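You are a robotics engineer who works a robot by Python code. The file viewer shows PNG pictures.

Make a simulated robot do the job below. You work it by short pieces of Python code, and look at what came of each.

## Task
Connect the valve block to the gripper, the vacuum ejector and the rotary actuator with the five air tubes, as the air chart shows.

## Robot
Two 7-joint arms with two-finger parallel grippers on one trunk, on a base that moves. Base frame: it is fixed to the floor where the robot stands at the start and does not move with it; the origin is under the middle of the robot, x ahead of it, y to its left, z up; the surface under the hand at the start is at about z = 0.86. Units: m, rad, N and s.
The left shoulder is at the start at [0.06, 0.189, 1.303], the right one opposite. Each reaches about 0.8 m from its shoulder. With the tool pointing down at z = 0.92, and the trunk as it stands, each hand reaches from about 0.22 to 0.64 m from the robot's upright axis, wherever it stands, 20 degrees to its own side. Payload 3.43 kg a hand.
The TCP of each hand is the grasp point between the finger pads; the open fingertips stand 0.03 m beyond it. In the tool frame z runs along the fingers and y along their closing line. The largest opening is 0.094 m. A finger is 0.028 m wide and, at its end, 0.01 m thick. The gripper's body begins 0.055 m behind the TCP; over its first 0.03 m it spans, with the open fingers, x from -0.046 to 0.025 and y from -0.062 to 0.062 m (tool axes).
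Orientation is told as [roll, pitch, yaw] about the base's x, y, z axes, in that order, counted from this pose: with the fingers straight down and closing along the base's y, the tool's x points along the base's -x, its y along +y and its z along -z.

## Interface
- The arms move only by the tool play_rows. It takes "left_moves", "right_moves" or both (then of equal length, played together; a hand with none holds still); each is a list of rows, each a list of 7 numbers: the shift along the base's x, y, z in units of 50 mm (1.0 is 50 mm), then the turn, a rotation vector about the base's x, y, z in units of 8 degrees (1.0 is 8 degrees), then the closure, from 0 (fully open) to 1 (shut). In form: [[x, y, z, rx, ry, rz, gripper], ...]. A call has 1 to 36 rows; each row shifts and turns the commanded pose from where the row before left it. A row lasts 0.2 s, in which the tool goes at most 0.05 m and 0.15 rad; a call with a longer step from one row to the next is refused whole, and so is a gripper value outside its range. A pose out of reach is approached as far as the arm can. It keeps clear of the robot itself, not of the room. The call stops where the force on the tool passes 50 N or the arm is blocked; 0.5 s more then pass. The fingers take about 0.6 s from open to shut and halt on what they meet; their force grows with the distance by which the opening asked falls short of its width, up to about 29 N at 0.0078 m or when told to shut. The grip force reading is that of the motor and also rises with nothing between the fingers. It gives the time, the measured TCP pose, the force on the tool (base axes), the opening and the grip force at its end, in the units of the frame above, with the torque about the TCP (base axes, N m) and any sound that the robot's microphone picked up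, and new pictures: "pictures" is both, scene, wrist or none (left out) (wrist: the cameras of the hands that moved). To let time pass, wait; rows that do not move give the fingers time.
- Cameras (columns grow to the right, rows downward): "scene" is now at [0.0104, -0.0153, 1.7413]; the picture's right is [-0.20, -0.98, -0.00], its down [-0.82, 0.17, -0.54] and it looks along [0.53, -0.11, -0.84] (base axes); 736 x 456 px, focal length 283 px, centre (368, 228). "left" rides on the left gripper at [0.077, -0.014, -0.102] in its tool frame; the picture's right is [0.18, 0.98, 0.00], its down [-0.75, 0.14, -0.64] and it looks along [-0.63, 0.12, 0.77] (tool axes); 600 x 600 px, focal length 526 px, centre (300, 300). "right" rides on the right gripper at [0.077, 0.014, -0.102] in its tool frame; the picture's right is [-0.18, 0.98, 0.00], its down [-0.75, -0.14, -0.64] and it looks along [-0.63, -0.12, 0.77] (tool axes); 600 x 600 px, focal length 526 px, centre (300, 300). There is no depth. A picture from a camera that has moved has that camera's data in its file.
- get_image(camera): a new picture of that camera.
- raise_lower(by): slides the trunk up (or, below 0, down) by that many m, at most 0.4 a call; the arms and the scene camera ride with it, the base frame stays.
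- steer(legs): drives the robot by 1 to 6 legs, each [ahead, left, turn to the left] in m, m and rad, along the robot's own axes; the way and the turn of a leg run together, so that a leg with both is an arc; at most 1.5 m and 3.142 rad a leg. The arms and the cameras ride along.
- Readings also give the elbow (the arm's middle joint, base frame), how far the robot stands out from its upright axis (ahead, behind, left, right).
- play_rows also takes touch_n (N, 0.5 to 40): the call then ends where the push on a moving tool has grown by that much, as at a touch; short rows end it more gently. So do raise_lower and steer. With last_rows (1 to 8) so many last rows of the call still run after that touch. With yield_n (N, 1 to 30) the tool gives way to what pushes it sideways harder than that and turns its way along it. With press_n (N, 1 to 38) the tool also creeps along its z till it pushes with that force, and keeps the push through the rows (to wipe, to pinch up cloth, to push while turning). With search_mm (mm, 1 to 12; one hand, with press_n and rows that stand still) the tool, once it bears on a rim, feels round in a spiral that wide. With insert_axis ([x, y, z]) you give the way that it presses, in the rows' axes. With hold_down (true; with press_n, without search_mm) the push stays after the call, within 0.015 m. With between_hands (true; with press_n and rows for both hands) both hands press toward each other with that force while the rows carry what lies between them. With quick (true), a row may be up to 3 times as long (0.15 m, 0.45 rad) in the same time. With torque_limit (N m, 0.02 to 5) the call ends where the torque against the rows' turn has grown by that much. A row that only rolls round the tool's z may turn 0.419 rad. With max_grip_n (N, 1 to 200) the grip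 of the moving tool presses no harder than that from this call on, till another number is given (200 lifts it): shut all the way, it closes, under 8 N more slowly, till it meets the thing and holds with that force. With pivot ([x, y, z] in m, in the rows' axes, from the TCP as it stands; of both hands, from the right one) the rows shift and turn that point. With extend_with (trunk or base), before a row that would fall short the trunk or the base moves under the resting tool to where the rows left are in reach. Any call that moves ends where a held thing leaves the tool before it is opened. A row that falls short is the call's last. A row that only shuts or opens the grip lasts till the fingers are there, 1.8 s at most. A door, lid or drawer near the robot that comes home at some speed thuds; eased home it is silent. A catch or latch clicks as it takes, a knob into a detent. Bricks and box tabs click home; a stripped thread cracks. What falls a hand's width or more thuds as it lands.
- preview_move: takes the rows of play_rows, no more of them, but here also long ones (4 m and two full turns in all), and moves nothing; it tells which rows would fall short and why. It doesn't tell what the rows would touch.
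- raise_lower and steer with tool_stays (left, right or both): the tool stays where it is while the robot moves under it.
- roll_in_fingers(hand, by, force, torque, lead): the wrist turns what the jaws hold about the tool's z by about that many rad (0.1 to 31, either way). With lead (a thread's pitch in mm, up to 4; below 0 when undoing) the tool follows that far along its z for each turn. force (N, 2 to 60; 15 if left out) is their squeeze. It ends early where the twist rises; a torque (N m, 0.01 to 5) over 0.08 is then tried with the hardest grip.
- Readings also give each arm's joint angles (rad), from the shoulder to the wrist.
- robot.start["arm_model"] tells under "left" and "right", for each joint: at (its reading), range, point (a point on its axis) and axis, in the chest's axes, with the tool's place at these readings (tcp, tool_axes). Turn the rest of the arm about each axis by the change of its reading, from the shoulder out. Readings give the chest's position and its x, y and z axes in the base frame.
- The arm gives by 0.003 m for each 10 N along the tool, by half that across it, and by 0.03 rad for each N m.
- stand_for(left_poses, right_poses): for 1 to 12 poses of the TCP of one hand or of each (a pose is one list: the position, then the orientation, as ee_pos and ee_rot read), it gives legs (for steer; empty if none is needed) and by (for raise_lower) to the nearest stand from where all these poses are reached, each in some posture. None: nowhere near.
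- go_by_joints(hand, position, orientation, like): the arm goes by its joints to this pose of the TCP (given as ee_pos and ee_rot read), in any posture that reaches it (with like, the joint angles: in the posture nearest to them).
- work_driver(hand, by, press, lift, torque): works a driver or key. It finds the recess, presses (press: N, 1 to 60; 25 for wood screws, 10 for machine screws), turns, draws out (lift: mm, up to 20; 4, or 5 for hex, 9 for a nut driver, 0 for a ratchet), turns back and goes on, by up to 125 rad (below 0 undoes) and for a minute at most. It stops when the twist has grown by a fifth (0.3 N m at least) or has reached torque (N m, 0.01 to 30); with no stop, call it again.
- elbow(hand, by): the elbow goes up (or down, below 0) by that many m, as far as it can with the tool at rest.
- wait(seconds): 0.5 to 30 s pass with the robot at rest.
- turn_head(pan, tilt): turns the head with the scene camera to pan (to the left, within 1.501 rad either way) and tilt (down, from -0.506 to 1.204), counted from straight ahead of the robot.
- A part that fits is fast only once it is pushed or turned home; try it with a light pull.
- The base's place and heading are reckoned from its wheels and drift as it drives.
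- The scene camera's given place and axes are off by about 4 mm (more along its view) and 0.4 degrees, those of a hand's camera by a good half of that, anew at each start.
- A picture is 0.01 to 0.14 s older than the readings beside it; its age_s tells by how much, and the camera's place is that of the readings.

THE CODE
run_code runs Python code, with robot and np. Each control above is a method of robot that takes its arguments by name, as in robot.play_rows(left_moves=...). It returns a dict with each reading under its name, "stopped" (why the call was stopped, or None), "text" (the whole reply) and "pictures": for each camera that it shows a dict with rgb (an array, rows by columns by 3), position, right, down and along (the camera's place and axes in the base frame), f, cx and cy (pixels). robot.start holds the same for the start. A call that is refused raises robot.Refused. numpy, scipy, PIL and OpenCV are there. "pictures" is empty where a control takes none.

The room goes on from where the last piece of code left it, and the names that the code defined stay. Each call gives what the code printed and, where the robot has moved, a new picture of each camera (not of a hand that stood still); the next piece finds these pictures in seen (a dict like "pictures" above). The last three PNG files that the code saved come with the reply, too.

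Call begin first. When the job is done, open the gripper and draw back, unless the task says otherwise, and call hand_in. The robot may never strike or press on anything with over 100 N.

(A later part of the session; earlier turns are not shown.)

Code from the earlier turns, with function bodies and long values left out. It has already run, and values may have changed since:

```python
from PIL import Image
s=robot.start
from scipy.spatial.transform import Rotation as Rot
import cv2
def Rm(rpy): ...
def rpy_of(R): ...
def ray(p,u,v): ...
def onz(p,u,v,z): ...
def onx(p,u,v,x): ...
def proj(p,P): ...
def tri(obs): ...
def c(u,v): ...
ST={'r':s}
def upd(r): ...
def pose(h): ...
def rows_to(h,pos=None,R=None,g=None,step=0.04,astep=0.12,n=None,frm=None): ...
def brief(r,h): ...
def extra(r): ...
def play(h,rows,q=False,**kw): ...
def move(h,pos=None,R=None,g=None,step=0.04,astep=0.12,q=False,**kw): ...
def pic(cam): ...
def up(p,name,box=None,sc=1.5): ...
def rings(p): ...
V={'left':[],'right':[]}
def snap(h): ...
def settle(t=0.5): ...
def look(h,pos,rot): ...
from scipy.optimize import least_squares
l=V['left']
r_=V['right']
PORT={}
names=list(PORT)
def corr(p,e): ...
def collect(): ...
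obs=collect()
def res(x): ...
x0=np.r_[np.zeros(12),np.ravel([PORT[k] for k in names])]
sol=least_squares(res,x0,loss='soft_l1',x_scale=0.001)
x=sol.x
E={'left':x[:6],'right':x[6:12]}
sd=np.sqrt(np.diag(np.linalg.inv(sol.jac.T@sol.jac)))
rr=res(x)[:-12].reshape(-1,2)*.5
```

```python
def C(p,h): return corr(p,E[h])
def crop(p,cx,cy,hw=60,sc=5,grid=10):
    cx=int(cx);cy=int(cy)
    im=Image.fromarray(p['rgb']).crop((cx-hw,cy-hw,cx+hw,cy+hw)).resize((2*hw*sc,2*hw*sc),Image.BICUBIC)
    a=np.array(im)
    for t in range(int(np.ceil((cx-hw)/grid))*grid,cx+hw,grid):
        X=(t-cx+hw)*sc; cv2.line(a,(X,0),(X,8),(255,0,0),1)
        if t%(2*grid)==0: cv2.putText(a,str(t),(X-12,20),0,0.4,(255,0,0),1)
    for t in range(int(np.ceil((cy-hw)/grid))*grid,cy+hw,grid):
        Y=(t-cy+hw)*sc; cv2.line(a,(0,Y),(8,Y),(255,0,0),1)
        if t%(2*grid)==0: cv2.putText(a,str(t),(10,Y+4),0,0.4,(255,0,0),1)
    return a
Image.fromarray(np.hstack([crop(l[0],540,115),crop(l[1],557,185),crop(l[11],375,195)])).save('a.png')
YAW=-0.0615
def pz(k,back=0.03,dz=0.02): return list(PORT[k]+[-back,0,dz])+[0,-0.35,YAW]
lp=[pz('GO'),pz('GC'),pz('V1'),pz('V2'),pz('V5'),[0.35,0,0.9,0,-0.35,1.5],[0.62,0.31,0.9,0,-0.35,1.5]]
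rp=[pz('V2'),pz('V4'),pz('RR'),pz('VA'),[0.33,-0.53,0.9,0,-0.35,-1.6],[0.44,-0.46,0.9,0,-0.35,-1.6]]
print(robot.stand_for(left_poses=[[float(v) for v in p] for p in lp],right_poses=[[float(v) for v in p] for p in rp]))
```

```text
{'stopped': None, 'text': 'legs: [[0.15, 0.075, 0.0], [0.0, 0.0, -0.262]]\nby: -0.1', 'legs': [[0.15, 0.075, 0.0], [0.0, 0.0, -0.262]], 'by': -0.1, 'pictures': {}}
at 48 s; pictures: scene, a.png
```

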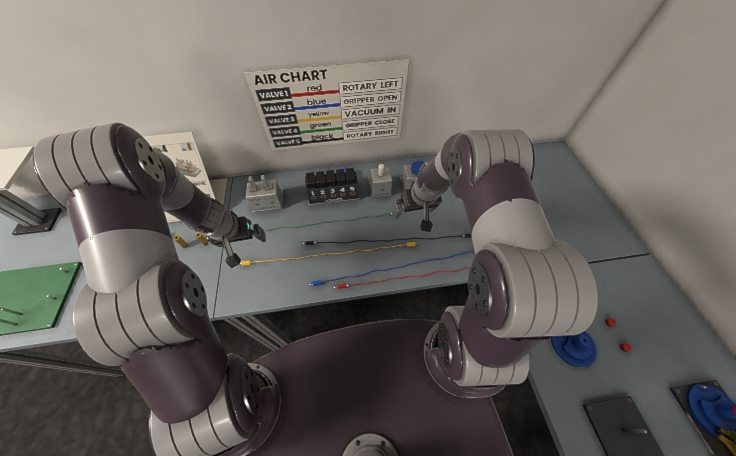

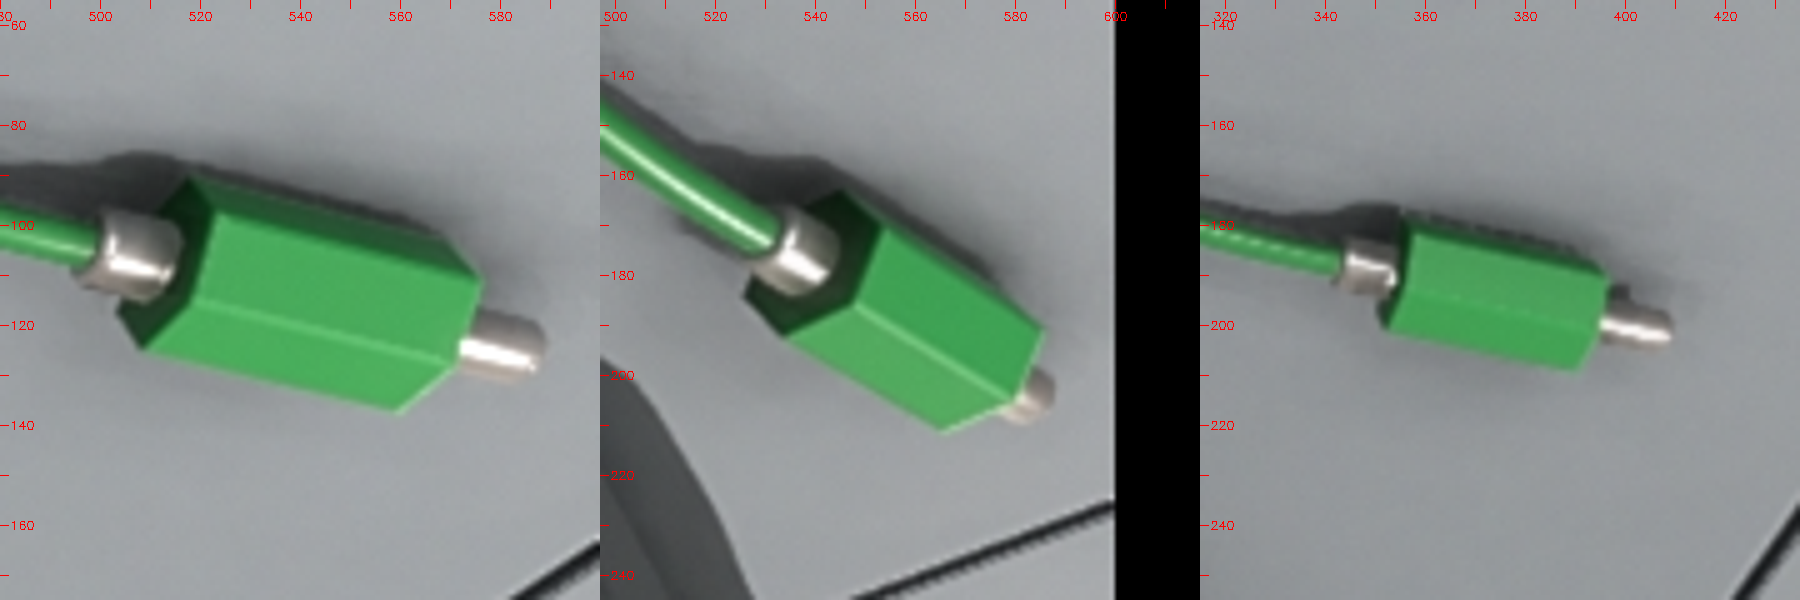

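```python
a,b,c3=[C(l[i],'left') for i in (0,1,11)]
for n,pts in dict(rtf=[(508.4,124.6),(533.8,192),(353,201)],rtn=[(518.4,115),(548,185.6),(356.4,193.4)],rmn=[(522.8,97.6),(553.8,170.2),(357.6,181)],rbn=[(518.2,90.4),(545.6,162.8),(356,177)],ftf=[(559.8,137.6),(565.6,211.4),(390.6,209.2)],ftn=[(571.6,127.8),(579.6,205.2),(394.6,201.8)],fmn=[(576.2,111),(585.8,191),(396.2,189.8)],tip=[(587,125.5),(585,205),(408.5,201.2)]).items():
    print(n,tri([(p,*q) for p,q in zip((a,b,c3),pts)]))
for h,ks in (('left',['GO','GC','V1','V2','V3','V5']),('right',['V1','V3','V4','VA','RL','RR'])):
    for k in ks:
        print(h,k,robot.preview_move(**{h+'_moves':[[float(x) for x in row] for row in rows_to(h,PORT[k]+[-0.02,0,0.02],[0,-0.35,YAW])]})['text'])
```

```text
rtf (array([0.6313, 0.3009, 0.8709]), [array([ 0. , -2.4]), array([-0.4,  2.3]), array([-0. , -0.1])])
rtn (array([0.6233, 0.3011, 0.8713]), [array([-0.2, -2.1]), array([-0.4,  2.3]), array([ 0.1, -0.3])])
rmn (array([0.6189, 0.3006, 0.8647]), [array([-0.3, -2.8]), array([-0.1,  2.2]), array([0.1, 0.3])])
rbn (array([0.6226, 0.3005, 0.8578]), [array([-0.4, -3.2]), array([0.3, 1.7]), array([0., 1.])])
ftf (array([0.6326, 0.3281, 0.8713]), [array([-0.4, -2.6]), array([-0.1,  2.1]), array([0.1, 0.1])])
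ftn (array([0.6248, 0.3285, 0.8711]), [array([-1.1, -2.1]), array([-0. ,  2.2]), array([ 0.5, -0.3])])
fmn (array([0.6203, 0.3282, 0.8647]), [array([-0.6, -2.7]), array([0., 2.]), array([0.2, 0.3])])
tip (array([0.6287, 0.34  , 0.8645]), [array([-0.4, -2.4]), array([-0.1,  2. ]), array([0.2, 0.1])])
left GO left hand would fall short: row 4, 5, 6, 7 (row 4: joint 5 at its end (1 is at the shoulder); short by 0.005 m and 0.0 rad; the last pose is in reach with the trunk moved by -0.05 m; with extend_with the robot looks for a place from which the rows are in reach)
left GC left hand would fall short: row 4, 5, 6, 7 (row 4: joint 5 at its end (1 is at the shoulder); short by 0.027 m and 0.0 rad; another posture of the arm reaches the last pose; with extend_with the robot looks for a place from which the rows are in reach)
left V1 left hand would fall short: row 3, 4, 5, 6, 7, 8 (row 3: joint 5 at its end (1 is at the shoulder); short by 0.03 m and 0.0 rad; another posture of the arm reaches the last pose; with extend_with the robot looks for a place from which the rows are in reach)
left V2 left hand would fall short: row 3, 4, 5, 6, 7, 8, 9 (row 3: the arm can't take that pose from this posture; short by 0.014 m and 0.017 rad; the last pose is in reach with the trunk moved by -0.05 m; with extend_with the robot looks for a place from which the rows are in reach)
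left V3 left hand would fall short: row 3, 4, 5, 6, 7, 8, 9, 10 (row 3: the arm can't take that pose from this posture; short by 0.013 m and 0.017 rad; the last pose is in reach with the trunk moved by -0.1 m; with extend_with the robot looks for a place from which the rows are in reach)
left V5 left hand would fall short: row 3, 4, 5, 6, 7, 8, 9, 10, 11 (row 3: the arm can't take that pose from this posture; short by 0.018 m and 0.017 rad; no clear posture reaches the last pose from here; it does with the base 0.1 m ahead and 0.0 to the left; with extend_with the robot looks for a place from which the rows are in reach)
right V1 right hand would fall short: row 10 (row 10: the arm is stretched; short by 0.038 m and 0.0 rad; no clear posture reaches the last pose from here; it does with the base 0.1 m ahead and 0.0 to the left; with extend_with the robot looks for a place from which the rows are in reach)
right V3 right hand would fall short: row 9 (row 9: the arm is stretched; short by 0.006 m and 0.0 rad; the last pose is in reach with the trunk moved by -0.05 m; with extend_with the robot looks for a place from which the rows are in reach)
right V4 every row is in reach
right VA every row is in reach
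right RL every row is in reach
right RR every row is in reach
at 48 s; pictures: scene
```

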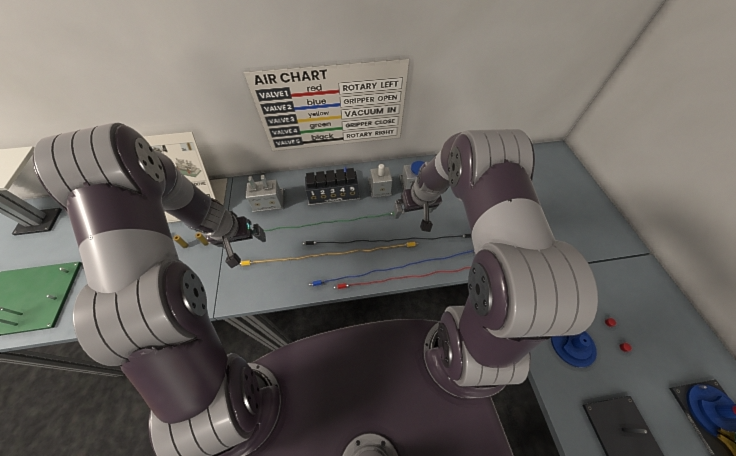

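```python
print(ST['r']['left_joint angles'],ST['r']['right_joint angles'])
rows=rows_to('right',[0.22,-0.42,1.1],[0,0,1.4])
print(robot.preview_move(right_moves=[[float(x) for x in r] for r in rows])['text'])
rows=rows_to('right',[0.25,-0.42,1.1],[0,0.1,1.2])
print(robot.preview_move(right_moves=[[float(x) for x in r] for r in rows])['text'])
```

```text
[0.168, 0.654, 0.216, 1.937, -2.154, -0.065, 1.993] [0.169, 0.159, 1.129, 1.29, 0.178, 0.267, -0.332]
every row is in reach
every row is in reach
at 48 s; pictures: scene
```

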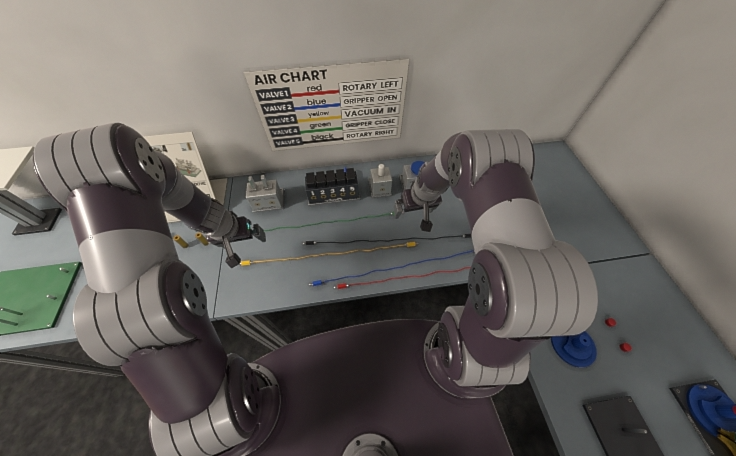

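```python
move('right',[0.22,-0.40,1.1],[0,0,1.5]); p=snap('right'); up(p,'a.png')
print(ST['r']['stands out'])
```

```text
right pos [ 0.2197 -0.4022  1.0991] rot [ 0.001 -0.001  1.499] F [-0.1, -0.2, -0.4] T [0.0, 0.02, 0.0] w 0.0942 gf 0.1 | stop: None | t 51.0
   >> right joints allow a turn about the tool's z of: [5.411, -0.524]
[0.505, 0.23, 0.31, 0.506]
at 51 s; pictures: scene, right, a.png
```

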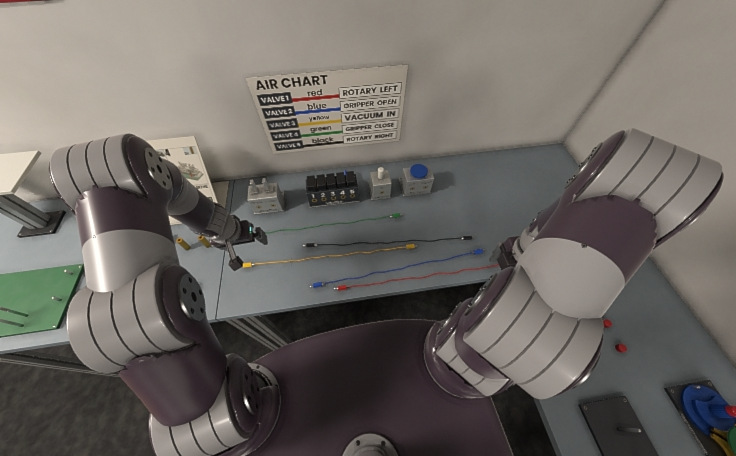

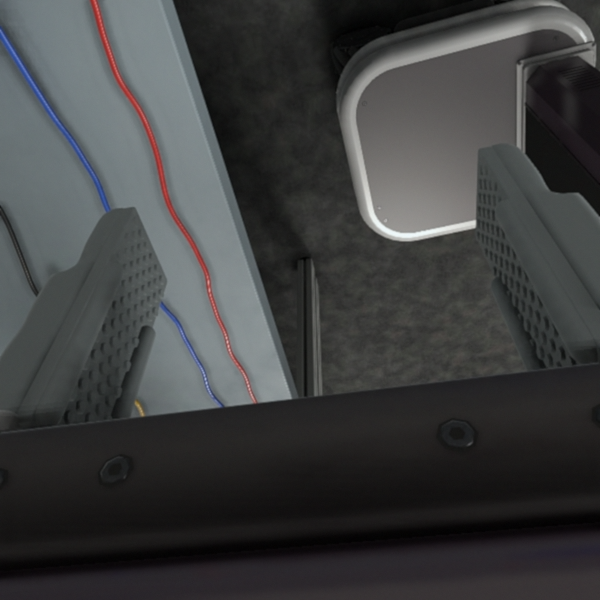

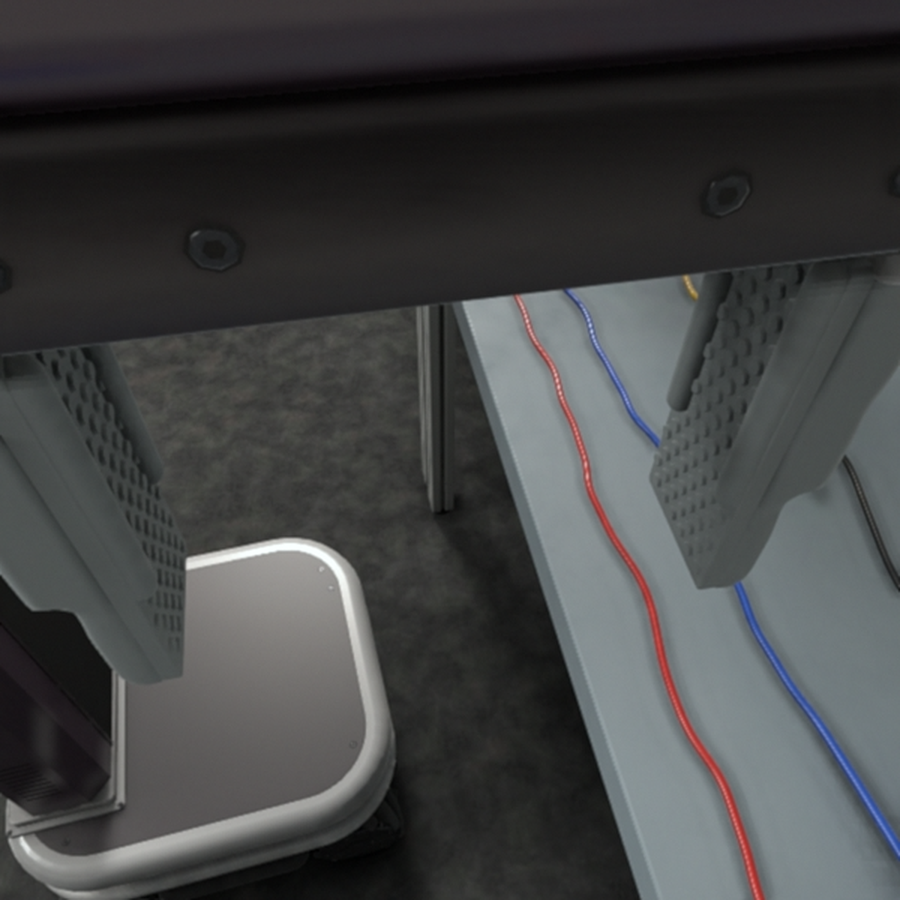

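```python
pc=C(p,'right')
print('leg',onz(pc,305,259,0),'base corner',onz(pc,365,225,0.25),onz(pc,338,100,0.25),'edge',onz(pc,290,398,0.858),onz(pc,160,0,0.858))
AM=s['arm_model']
def fk(h,q):
    m=AM[h];Rt=np.eye(3);t=np.zeros(3);pts=[]
    for i in range(7):
        a=np.array(m['axis'][i]);a/=np.linalg.norm(a);pt=np.array(m['point'][i])
        Ri=Rot.from_rotvec(a*(q[i]-m['at'][i])).as_matrix()
        pts.append(Rt@pt+t)
        t=t+Rt@(pt-Ri@pt);Rt=Rt@Ri
    return Rt@np.array(m['tcp'])+t,Rt@np.array(m['tool_axes']).T,pts
def ik(h,pos,R,q0,chest=None):
    if chest is None: chest=np.array(ST['r']['chest position'])
    rg=np.array(AM[h]['range']);q0=np.clip(q0,rg[:,0]+0.02,rg[:,1]-0.02)
    def f(q):
        p,Rq,_=fk(h,q); return np.r_[(p+chest-pos)*10,Rot.from_matrix(Rq@R.T).as_rotvec(),0.003*(q-q0)]
    so=least_squares(f,q0,bounds=(rg[:,0]+0.01,rg[:,1]-0.01)); return so.x,np.linalg.norm(so.fun[:6])
for h in ('left','right'):
    print(fk(h,ST['r'][h+'_joint angles'])[0]+ST['r']['chest position'],pose(h)[0])
qn=np.array([0,0.3,0.9,1.3,0,0.3,0])
for ch in ([0.08,0,1.3],[0.08,0,1.25],[0.1,0,1.3]):
  print(ch)
  for h,nm,pos,rot in [('left',k,PORT[k]+[-0.02,0,0.02],[0,-0.35,YAW]) for k in ('GO','GC','V2','V5')]+[('right',k,PORT[k]+[-0.02,0,0.02],[0,-0.35,YAW]) for k in ('V1','V4','RR')]+[('left','redL',[0.355,0,0.89],[0,-0.35,1.5]),('left','grnL',[0.63,0.31,0.89],[0,-0.35,1.5]),('left','blkL',[0.535,0.09,0.89],[0,-0.35,1.5]),('right','redR',[0.33,-0.54,0.89],[0,-0.35,-1.65]),('right','grnR',[0.6,-0.24,0.89],[0,-0.35,-1.65])]:
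    q,e=ik(h,np.array(pos),Rm(rot),qn,np.array(ch)); print('  ',h,nm,np.round(q,2),round(e,3))
```

```text
leg [0.4062 0.3469 0.    ] base corner [0.2194 0.1211 0.25  ] [ 0.2198 -0.1479  0.25  ] edge [ 0.3158 -0.0847  0.858 ] [ 0.2941 -0.4438  0.858 ]
[0.4785 0.249  1.0525] [0.4792 0.2476 1.0521]
[ 0.2188 -0.4014  1.101 ] [ 0.2197 -0.4022  1.0991]
[0.08, 0, 1.3]
   left GO [ 0.13  1.15  0.6   0.7   0.2   0.34 -0.37] 0.0
   left GC [ 0.03  1.12  0.62  0.75  0.1   0.3  -0.18] 0.0
   left V2 [-0.35  1.19  0.57  0.66 -0.26  0.4   0.51] 0.0
   left V5 [-0.55  1.48  0.26  0.49 -0.28  0.62  0.69] 0.0
   right V1 [-0.47  1.37  0.39  0.54 -0.33  0.56  0.78] 0.0
   right V4 [-0.27  1.09  0.69  0.68 -0.32  0.36  0.62] 0.0
   right RR [ 0.4   1.1   0.69  0.67  0.32  0.37 -0.62] 0.0
   left redL [-0.89  1.04  0.5   1.6   2.41 -0.36 -0.03] 0.0
   left grnL [ 0.1   1.36  0.26  0.94  2.51 -0.61 -1.22] 0.0
   left blkL [-0.41  1.16  0.43  1.21  2.49 -0.56 -0.63] 0.0
   right redR [ 0.96  0.58  1.65  0.45 -0.87  0.29  1.5 ] 0.0
   right grnR [-0.04  1.27  0.35  1.03  2.53 -0.63 -0.92] 0.0
[0.08, 0, 1.25]
   left GO [ 0.13  0.98  0.65  0.79  0.18  0.38 -0.35] 0.0
   left GC [ 0.03  0.95  0.67  0.83  0.09  0.34 -0.17] 0.0
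   left V2 [-0.35  1.02  0.62  0.74 -0.24  0.43  0.49] 0.0
   left V5 [-0.55  1.27  0.38  0.58 -0.28  0.63  0.68] 0.0
   right V1 [-0.47  1.17  0.48  0.62 -0.32  0.58  0.77] 0.0
   right V4 [-0.27  0.93  0.73  0.77 -0.29  0.4   0.59] 0.0
   right RR [ 0.4   0.93  0.73  0.77  0.3   0.4  -0.59] 0.0
   left redL [-0.89  0.85  0.53  1.69  2.5  -0.4  -0.12] 0.0
   left grnL [ 0.1   1.03  0.77  0.61 -0.53  0.74  1.79] 0.0
   left blkL [-0.41  0.75  1.06  0.77 -0.5   0.74  2.31] 0.0
   right redR [ 0.96  0.34  1.65  0.65 -0.79  0.31  1.42] 0.0
   right grnR [-0.04  1.1   0.4   1.13  2.55 -0.65 -0.95] 0.0
[0.1, 0, 1.3]
   left GO [ 0.14  1.05  0.73  0.74  0.24  0.29 -0.42] 0.0
   left GC [ 0.03  1.03  0.72  0.81  0.13  0.24 -0.21] 0.0
   left V2 [-0.37  1.09  0.7   0.69 -0.31  0.35  0.58] 0.0
   left V5 [-0.57  1.34  0.42  0.55 -0.33  0.54  0.76] 0.0
   right V1 [-0.48  1.24  0.54  0.58 -0.38  0.5   0.85] 0.0
   right V4 [-0.29  0.99  0.83  0.68 -0.37  0.32  0.68] 0.0
   right RR [ 0.41  1.32  0.03  1.34 -2.4  -0.18  2.07] 0.0
   left redL [-0.94  1.04  0.48  1.66  2.37 -0.32  0.07] 0.0
   left grnL [ 0.11  1.3   0.29  1.06  2.42 -0.54 -1.12] 0.0
   left blkL [-0.43  1.13  0.44  1.3   2.42 -0.51 -0.54] 0.0
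   right redR [ 1.01  0.55  1.65  0.53 -1.    0.25  1.6 ] 0.0
   right grnR [-0.04  1.22  0.37  1.14  2.45 -0.56 -0.84] 0.0
at 51 s; pictures: none, as the robot has not moved
```

```python
def gj(h,pos,rot,q0=None):
    R=Rm(rot); q,e=ik(h,np.array(pos),R,qn if q0 is None else np.array(q0))
    print('ik',np.round(q,2),round(e,4))
    r=upd(robot.go_by_joints(hand=h,position=[float(v) for v in pos],orientation=[float(v) for v in rot],like=[float(v) for v in q])); brief(r,h); extra(r); print(r[h+'_joint angles']); return r
move('right',[0.42,-0.3,1.1],[0,0,0])
move('left',[0.45,0.25,1.12],[0,0,0])
gj('left',[0.45,0.25,1.1],[0,0,0])
r=upd(robot.steer(legs=[[0.08,0,0]])); print(r['text'])
r=upd(robot.raise_lower(by=-0.04)); print(r['text'])
```

```text
right pos [ 0.4196 -0.2985  1.1005] rot [-0.002 -0.001 -0.007] F [0.0, 0.2, -0.2] T [-0.02, 0.01, 0.03] w 0.0942 gf 0.1 | stop: None | t 54.3
   >> right joints allow a turn about the tool's z of: [3.142, -2.618]
left pos [0.4775 0.2485 1.0542] rot [ 0.001 -0.281 -0.003] F [-0.3, -0.1, 1.2] T [0.0, 0.01, 0.01] w 0.0938 gf 0.1 | stop: None | t 54.9
   >> left hand out of reach, approached as far as the arm can: row 1 (row 1: the arm can't take that pose from this posture; short by 0.021 m and 0.087 rad)
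   >> left joints allow a turn about the tool's z of: [5.585, -1.571]
ik [ 0.15  0.28  0.84  1.37 -0.    0.65 -0.15] 0.0
left pos [0.4488 0.2504 1.0999] rot [ 0.003 -0.001  0.002] F [-0.2, -0.3, -0.3] T [-0.01, -0.02, 0.01] w 0.0938 gf 0.1 | stop: None | t 57.4
[0.155, 0.52, 0.23, 1.801, -0.005, 0.585, -0.152]
clock: 59.1
left_ee_pos: [0.5298, 0.2501, 1.1004]
left_ee_rot: [0.001, 0.001, 0.002]
left_force: [-0.8, -0.2, 0.0]
left_torque: [0.04, -0.04, 0.0]
left_grip_width: 0.0938
left_gripper_force: 0.0
left_joint angles: [0.157, 0.52, 0.23, 1.803, -0.002, 0.588, -0.155]
left_elbow: [0.3456, 0.2213, 1.5089]
right_ee_pos: [0.4995, -0.2976, 1.0999]
right_ee_rot: [-0.002, 0.0, -0.004]
right_force: [-0.3, 0.0, 0.4]
right_torque: [-0.01, -0.02, 0.02]
right_grip_width: 0.0942
right_gripper_force: 0.1
right_joint angles: [0.298, 0.295, 0.583, 1.656, -0.002, 0.604, -0.291]
right_elbow: [0.3208, -0.2435, 1.5095]
trunk travel left (down, up): [-0.854, 0.136]
robot x, y, heading: [0.0819, 0.0024, 0.0]
stands out: [0.498, 0.234, 0.312, 0.361]
chest position: [0.0827, 0.001, 1.282]
chest axes: [[1.0, -0.0001, -0.0026], [0.0001, 1.0, 0.0001], [0.0026, -0.0001, 1.0]]
head pan, tilt: [-0.202, 1.0]
clock: 60.2
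left_ee_pos: [0.5288, 0.2505, 1.0612]
left_ee_rot: [0.001, 0.001, 0.002]
left_force: [-0.3, -0.6, -0.5]
left_torque: [0.03, 0.0, -0.01]
left_grip_width: 0.0938
left_gripper_force: 0.1
left_joint angles: [0.157, 0.525, 0.225, 1.801, -0.002, 0.59, -0.155]
left_elbow: [0.3472, 0.2211, 1.4721]
right_ee_pos: [0.4982, -0.2987, 1.0593]
right_ee_rot: [-0.002, 0.0, -0.007]
right_force: [1.2, 0.9, 0.0]
right_torque: [0.0, 0.01, -0.01]
right_grip_width: 0.0942
right_gripper_force: 0.0
right_joint angles: [0.297, 0.295, 0.59, 1.648, -0.002, 0.607, -0.29]
right_elbow: [0.3208, -0.244, 1.4686]
trunk travel left (down, up): [-0.814, 0.176]
robot x, y, heading: [0.0816, 0.0024, 0.0]
stands out: [0.497, 0.235, 0.312, 0.361]
chest position: [0.0806, -0.0005, 1.2421]
chest axes: [[1.0, -0.0001, -0.0017], [0.0001, 1.0, 0.0001], [0.0017, -0.0001, 1.0]]
head pan, tilt: [-0.202, 1.0]
at 60 s; pictures: scene, right, left
```

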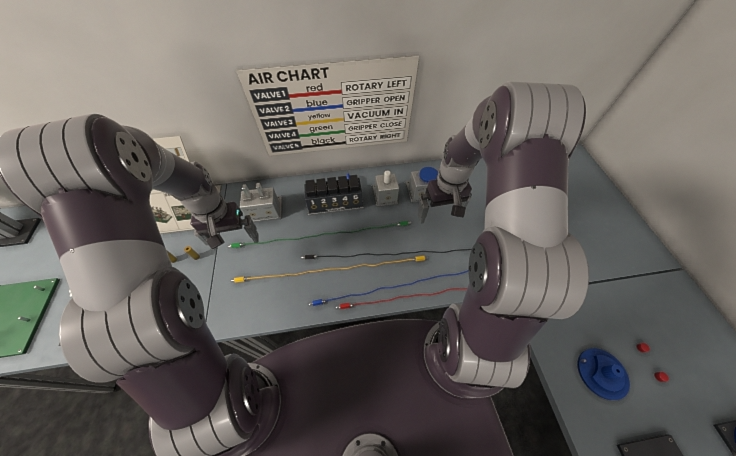

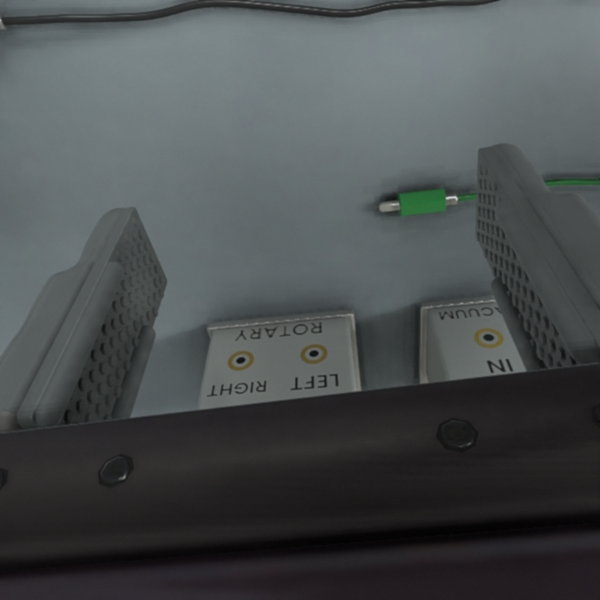

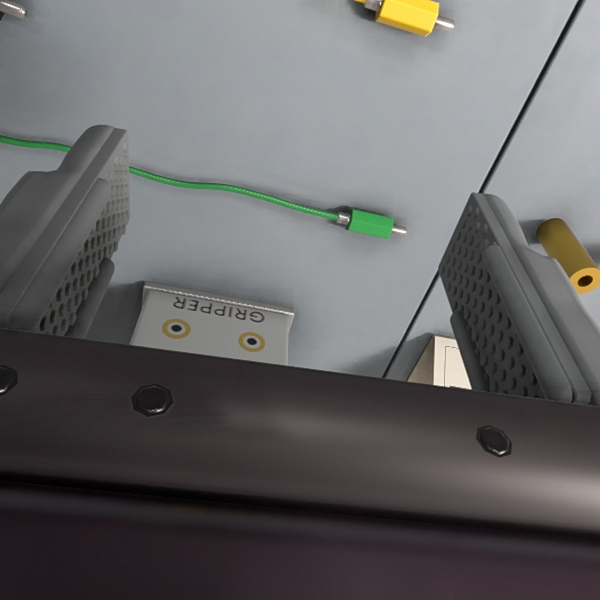

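```python
def chk(p,h):
    pc=C(p,h);out={}
    for u,v,*_ in rings(p):
        d={k:proj(pc,PORT[k])-[u,v] for k in PORT};k=min(d,key=lambda k:np.linalg.norm(d[k]))
        if np.linalg.norm(d[k])>30: continue
        o,dr=ray(pc,u,v);n=np.array([np.cos(YAW),np.sin(YAW),0]);P=o+dr*((PORT[k]-o)@n)/(dr@n)
        out[k]=P;print('  ',k,'px',np.round(d[k],1),'seen-model mm',np.round((P-PORT[k])*1000,1))
    return out
for h in ('left','right'): chk(snap(h),h)
ZP=0.865
pc=C(snap('right'),'right')
tip=onz(pc,380,207.5,ZP);rear=onz(pc,457,200,ZP);print(tip,rear,np.linalg.norm(tip-rear))
PIT=-0.35
def hover(h,cen,yaw,dz=0.06,g=0.6):
    d=np.array([np.cos(yaw),np.sin(yaw),0])
    pos=np.array([cen[0],cen[1],0.891+dz])-0.0115*d
    return move(h,pos,[0,PIT,yaw],g=g)
d=(tip-rear)/np.linalg.norm(tip-rear);yaw=np.arctan2(d[1],d[0]);cen=tip-0.026*d;print(cen,yaw)
hover('right',cen,yaw,dz=0.08);hover('right',cen,yaw,dz=0.03);settle();p=snap('right');print(ST['r']['right_joint angles'])
```

```text
GO px [ 1.1 -1.7] seen-model mm [-0.  -0.6  1.8]
   GC px [ 1.3 -1.7] seen-model mm [-0.  -0.5  1.9]
   VA px [1.2 2.3] seen-model mm [-0.  -0.2 -2.2]
[ 0.5936 -0.2707  0.865 ] [ 0.5975 -0.2225  0.865 ] 0.04841375073517147
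[ 0.5957 -0.2448  0.865 ] -1.6524597517145703
right pos [ 0.5973 -0.2316  0.9723] rot [-0.005 -0.35  -1.649] F [0.1, -0.2, -0.3] T [-0.01, 0.0, 0.04] w 0.0378 gf 0.1 | stop: None | t 63.8
   >> right joints allow a turn about the tool's z of: [0.873, -5.061]
right pos [ 0.5973 -0.2359  0.9205] rot [ 0.    -0.353 -1.653] F [-0.2, -0.4, -0.2] T [0.01, -0.01, -0.03] w 0.0378 gf 0.0 | stop: None | t 64.7
   >> right joints allow a turn about the tool's z of: [0.873, -5.236]
[-0.049, 0.848, 0.693, 0.997, -0.543, 0.723, 2.133]
at 65 s; pictures: scene, right
```

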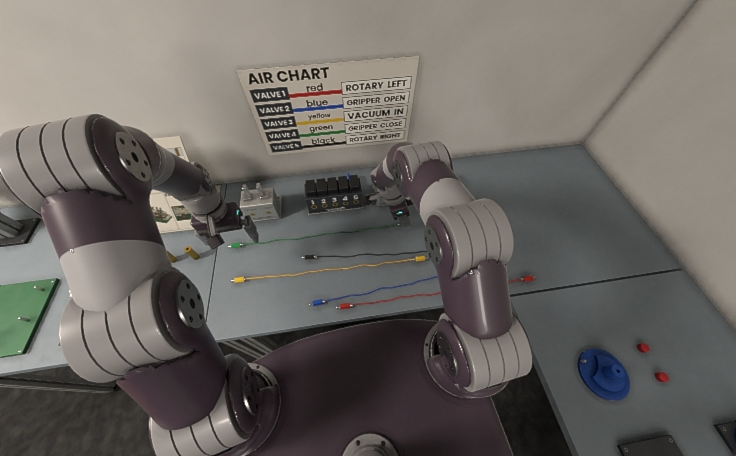

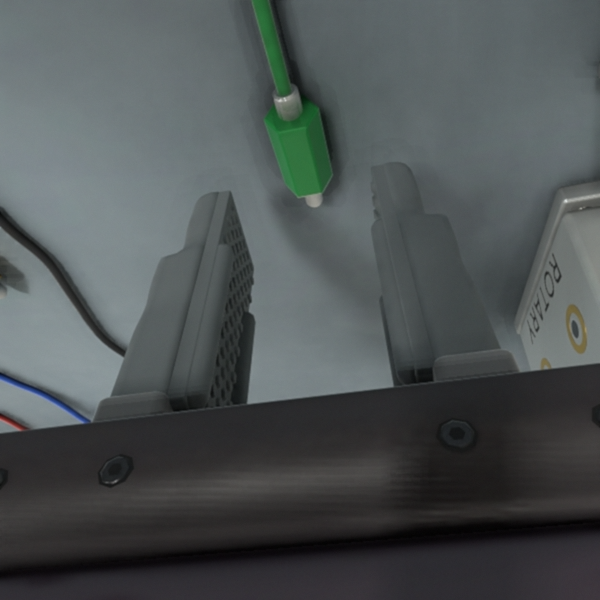

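```python
HL=0.014;HR=0.0081;TIP=0.026;SR=0.0029
def plug_pts(cen,yaw,pit=0,roll=0):
    Rp=Rot.from_euler('xyz',[roll,pit,yaw]).as_matrix()
    a=np.arange(6)*np.pi/3; t=np.linspace(0,2*np.pi,17)
    ring=lambda x,r,a:(np.c_[np.full(len(a),x),r*np.cos(a),r*np.sin(a)])@Rp.T+cen
    return ring(-HL,HR,a),ring(HL,HR,a),ring(TIP,SR,t),ring(-0.022,0.0035,t)
def overlay(p,h,cen,yaw,pit=0,roll=0,hw=75,sc=6,marks=()):
    pc=C(p,h);c0=proj(pc,cen).astype(int);a=crop(p,c0[0],c0[1],hw,sc)
    f=lambda P:tuple(np.round((proj(pc,P)-c0+hw)*sc).astype(int).tolist())
    r0,r1,t,fe=plug_pts(cen,yaw,pit,roll)
    for i in range(6):
        for A,B in ((r0[i],r0[(i+1)%6]),(r1[i],r1[(i+1)%6]),(r0[i],r1[i])): cv2.line(a,f(A),f(B),(255,0,255),1)
    for cc in (t,fe):
        for i in range(16): cv2.line(a,f(cc[i]),f(cc[i+1]),(0,255,255),1)
    for m in marks: cv2.drawMarker(a,f(m),(255,255,0),cv2.MARKER_CROSS,14,1)
    return a
Image.fromarray(overlay(p,'right',cen,yaw)).save('a.png')
```

```text
at 65 s; pictures: a.png
```

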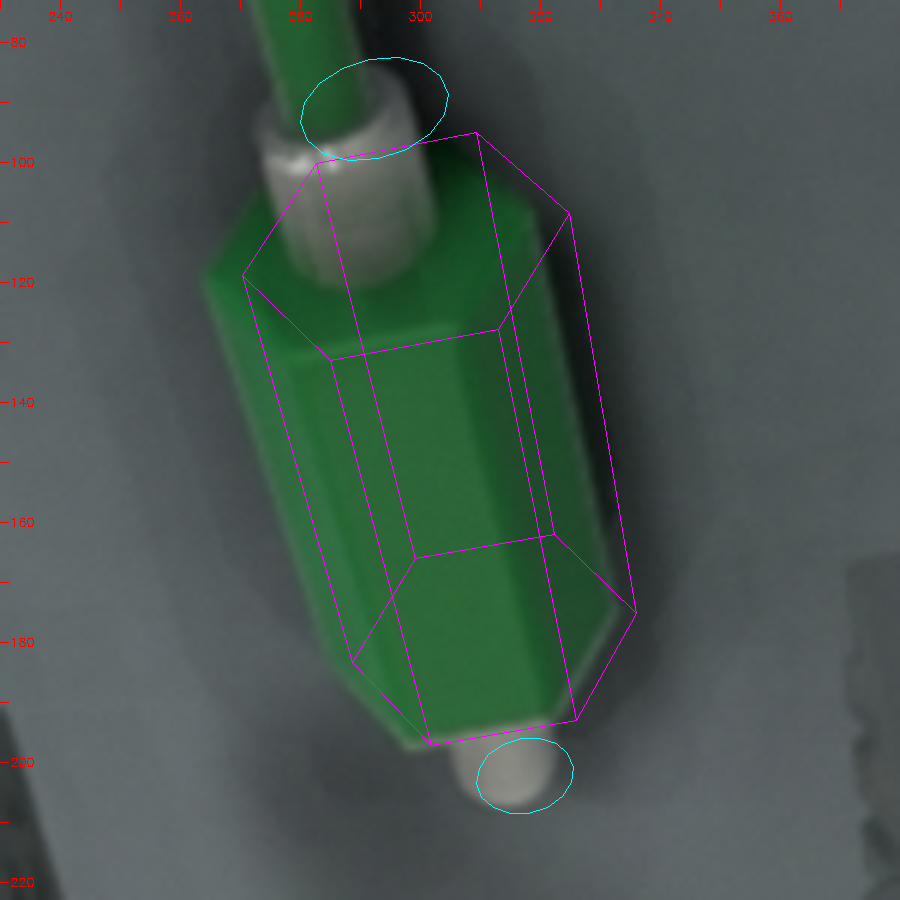

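```python
from scipy.optimize import minimize
from scipy.ndimage import gaussian_filter,map_coordinates
def projm(pc,P):
    q=P-pc['position'];z=q@pc['along'];return np.c_[pc['cx']+pc['f']*(q@pc['right'])/z,pc['cy']+pc['f']*(q@pc['down'])/z]
def vis_edges(pc,cen,yaw,pit,roll):
    r0,r1,t,fe=plug_pts(cen,yaw,pit,roll);o=pc['position'];ax=r1.mean(0)-r0.mean(0)
    fv=[((r0[i]+r0[(i+1)%6])/2-r0.mean(0))@(o-r0[i])>0 for i in range(6)]
    rv=(o-r0[0])@ax<0; frv=(o-r1[0])@ax>0
    ed=[]
    for i in range(6):
        j=(i+1)%6
        if fv[i] or rv: ed.append((i,j))
        if fv[i] or frv: ed.append((6+i,6+j))
        if fv[i] or fv[i-1]: ed.append((i,6+i))
    return ed
def fitplug(p,h,cen,yaw,pit=0,roll=0,free=(0,1,3),sigs=(3,1.5,0.8),spread=1):
    pc=C(p,h);x=np.r_[cen,yaw,pit,roll].astype(float);scl=np.array([.001,.001,.001,.04,.04,.1]);free=list(free)
    img=np.log(p['rgb'].astype(float)+10)
    rng=np.random.default_rng(0)
    for si,sg in enumerate(sigs):
        G=[(gaussian_filter(img[...,k],sg,order=(0,1)),gaussian_filter(img[...,k],sg,order=(1,0))) for k in range(3)]
        ed=vis_edges(pc,x[:3],*x[3:]);tt=np.linspace(0.1,0.9,9)
        ia=np.repeat([e[0] for e in ed],9);ib=np.repeat([e[1] for e in ed],9);T=np.tile(tt,len(ed))[:,None]
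        def cost(z):
            y=x.copy();y[free]+=z*scl[free]
            r0,r1,_,_=plug_pts(y[:3],*y[3:]);uv=projm(pc,np.vstack([r0,r1]))
            A,B=uv[ia],uv[ib];q=A+(B-A)*T;dd=B-A;dd/=np.linalg.norm(dd,axis=1)[:,None]
            co=[q[:,1]-0.5,q[:,0]-0.5]
            g=sum((map_coordinates(gx,co,order=1)*dd[:,1]-map_coordinates(gy,co,order=1)*dd[:,0])**2 for gx,gy in G)
            return -np.mean((g+1e-6)**0.3)
        best=None
        for k in range(8 if si==0 else 2):
            z0=np.zeros(len(free)) if k==0 else rng.normal(size=len(free))*(1.5*spread if si==0 else 0.4)
            so=minimize(cost,z0,method='Nelder-Mead',options=dict(initial_simplex=np.vstack([z0,z0+np.eye(len(free))*0.7]),xatol=0.02,fatol=1e-6,maxfev=300))
            if best is None or so.fun<best.fun: best=so
        x[free]+=best.x*scl[free]
    return x,best.fun
xx,f=fitplug(p,'right',cen,yaw);print(xx,f)
Image.fromarray(overlay(p,'right',xx[:3],*xx[3:])).save('a.png')
```

```text
[ 0.5943 -0.2438  0.865  -1.6463  0.      0.    ] -0.325422705770033
at 65 s; pictures: a.png
```

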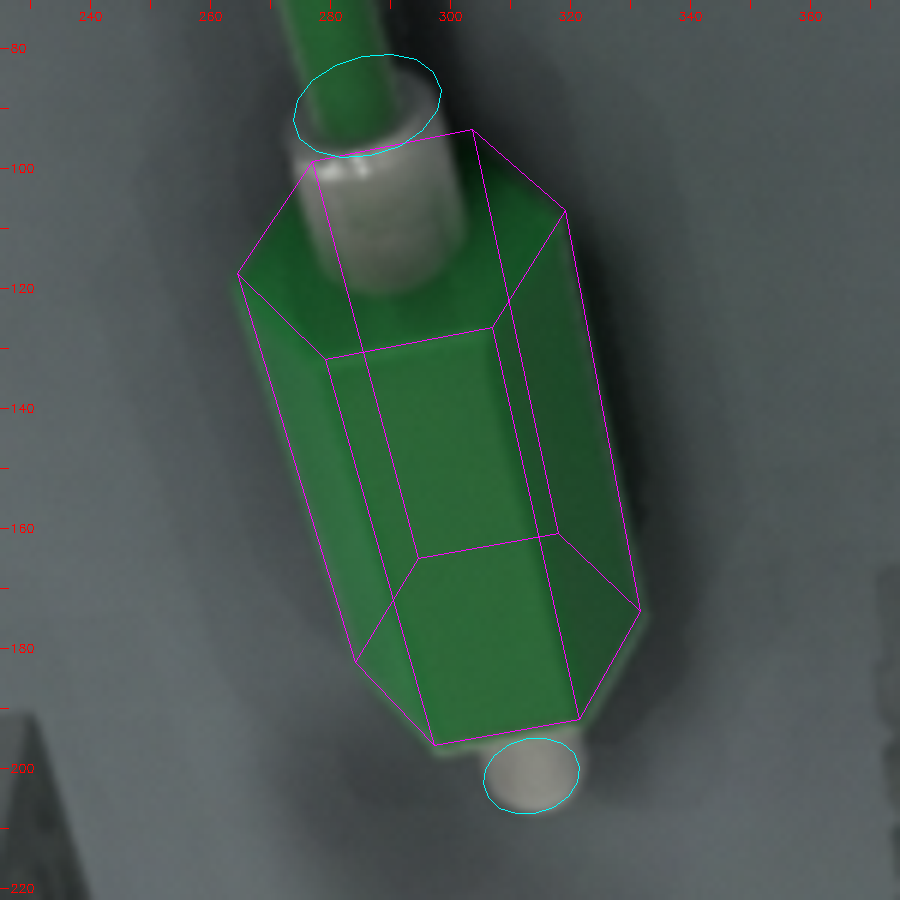

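```python
cen=xx[:3].copy();yaw=xx[3]
hover('right',cen,yaw,dz=0.008,g=0.65)
r=play('right',[[0,0,-0.02,0,0,0,0.65]]*16,touch_n=2.5)
settle();brief(ST['r'],'right')
p=snap('right');xx,f=fitplug(p,'right',cen,yaw);print(xx,f)
Image.fromarray(overlay(p,'right',xx[:3],*xx[3:],hw=110,sc=4)).save('a.png')
```

```text
right pos [ 0.5953 -0.232   0.8986] rot [ 0.001 -0.352 -1.652] F [-0.2, 0.4, 0.5] T [0.02, 0.0, -0.04] w 0.0323 gf 0.0 | stop: None | t 66.3
   >> right joints allow a turn about the tool's z of: [0.873, -5.236]
right pos [ 0.5944 -0.2306  0.8932] rot [ 0.001 -0.35  -1.652] F [0.0, 0.3, 0.2] T [0.01, -0.01, 0.02] w 0.0323 gf 0.2 | stop: stopped in row 9 (right hand): the force on the tool changed by as much as was asked; the commanded pose now lies on the row's line, as far along as the tool got | t 68.6
   >> right joints allow a turn about the tool's z of: [0.873, -5.236]
   >> stopped in row 9 (right hand): the force on the tool changed by as much as was asked; the commanded pose now lies on the row's line, as far along as the tool got
right pos [ 0.5944 -0.2306  0.8932] rot [ 0.001 -0.352 -1.652] F [0.1, -0.4, 0.7] T [0.0, 0.0, 0.02] w 0.0323 gf 0.1 | stop: None | t 69.2
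[ 0.5953 -0.2417  0.865  -1.6542  0.      0.    ] -0.32110909121010794
at 69 s; pictures: scene, right, a.png
```

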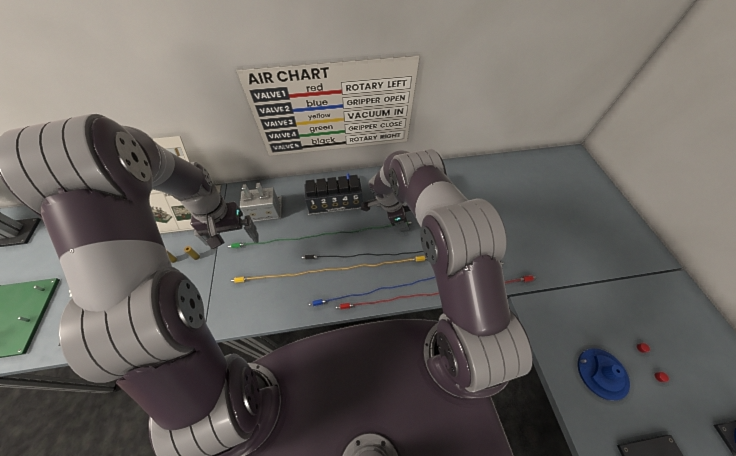

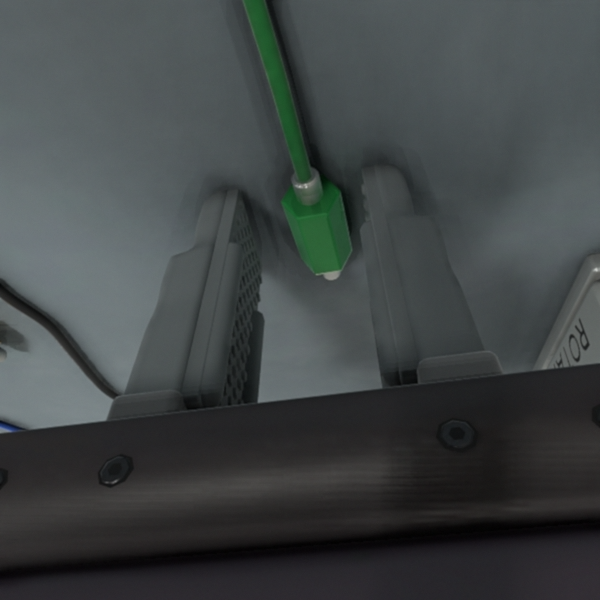

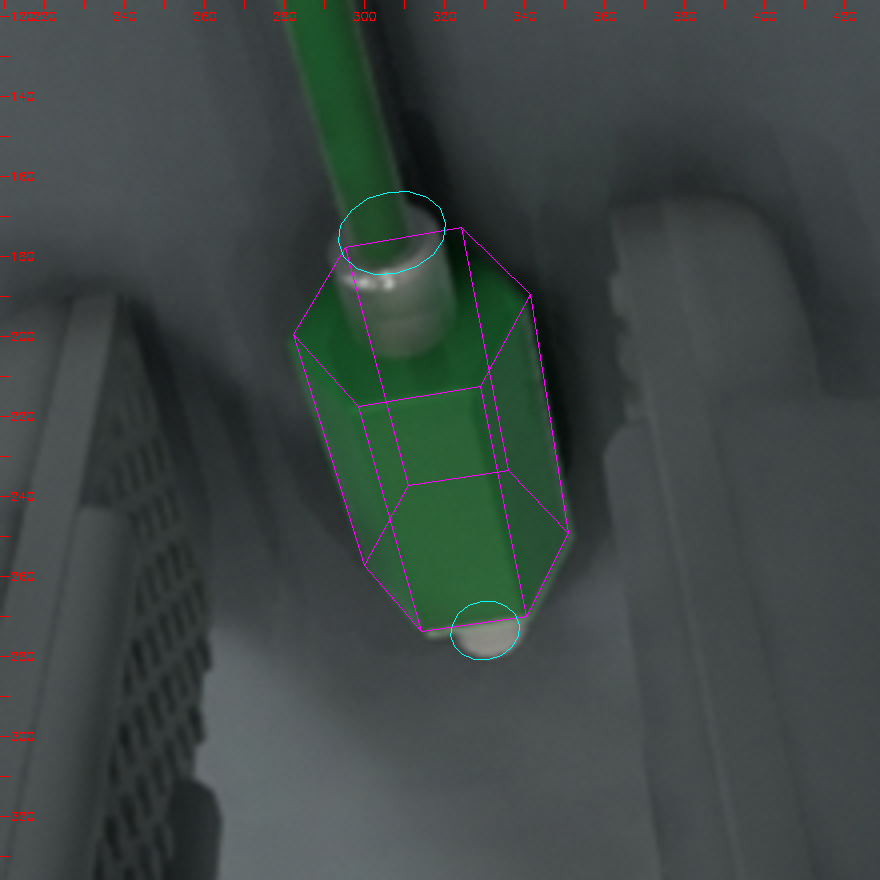

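```python
play('right',[[0.01,0.02,0,0,0,0,0.65]])
play('right',[[0,0,0,0,0,0,0.75],[0,0,0,0,0,0,0.8],[0,0,0,0,0,0,0.85],[0,0,0,0,0,0,1.0],[0,0,0,0,0,0,1.0]])
settle();pa=snap('right')
play('right',[[0,0,0.2,0,0,0,1.0]]*4);settle();brief(ST['r'],'right')
p=snap('right')
xa,f=fitplug(pa,'right',xx[:3],xx[3]);print(xa,f)
xb,f=fitplug(p,'right',xa[:3]+[0,0,0.04],xa[3],free=(0,1,3,4,5));print(xb,f)
Image.fromarray(np.hstack([overlay(pa,'right',xa[:3],*xa[3:],hw=80,sc=5),overlay(p,'right',xb[:3],*xb[3:],hw=80,sc=5)])).save('a.png')
```

```text
right pos [ 0.5942 -0.2301  0.8931] rot [ 0.001 -0.352 -1.652] F [0.5, 0.2, 0.5] T [0.0, 0.02, -0.03] w 0.0323 gf 0.1 | stop: None | t 69.6
   >> right joints allow a turn about the tool's z of: [0.873, -5.236]
right pos [ 0.594  -0.2305  0.8928] rot [-0.002 -0.354 -1.651] F [-0.2, -0.4, -0.1] T [-0.01, -0.01, 0.0] w 0.0149 gf 26.1 | stop: None | t 71.2
   >> right joints allow a turn about the tool's z of: [0.873, -5.236]
right pos [ 0.5931 -0.2308  0.9329] rot [-0.002 -0.354 -1.649] F [0.0, -0.2, 0.2] T [0.0, 0.0, 0.0] w 0.0149 gf 26.3 | stop: None | t 72.9
   >> right joints allow a turn about the tool's z of: [0.873, -5.236]
right pos [ 0.5933 -0.2308  0.9326] rot [-0.002 -0.354 -1.651] F [1.2, 0.4, -0.5] T [-0.01, 0.03, 0.04] w 0.0149 gf 26.3 | stop: None | t 73.4
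[ 0.5919 -0.2421  0.865  -1.6667  0.      0.    ] -0.28822797033067815
[ 0.5901 -0.239   0.905  -1.7853  0.0516 -0.0682] -0.3309629682246484
at 73 s; pictures: scene, right, a.png
```

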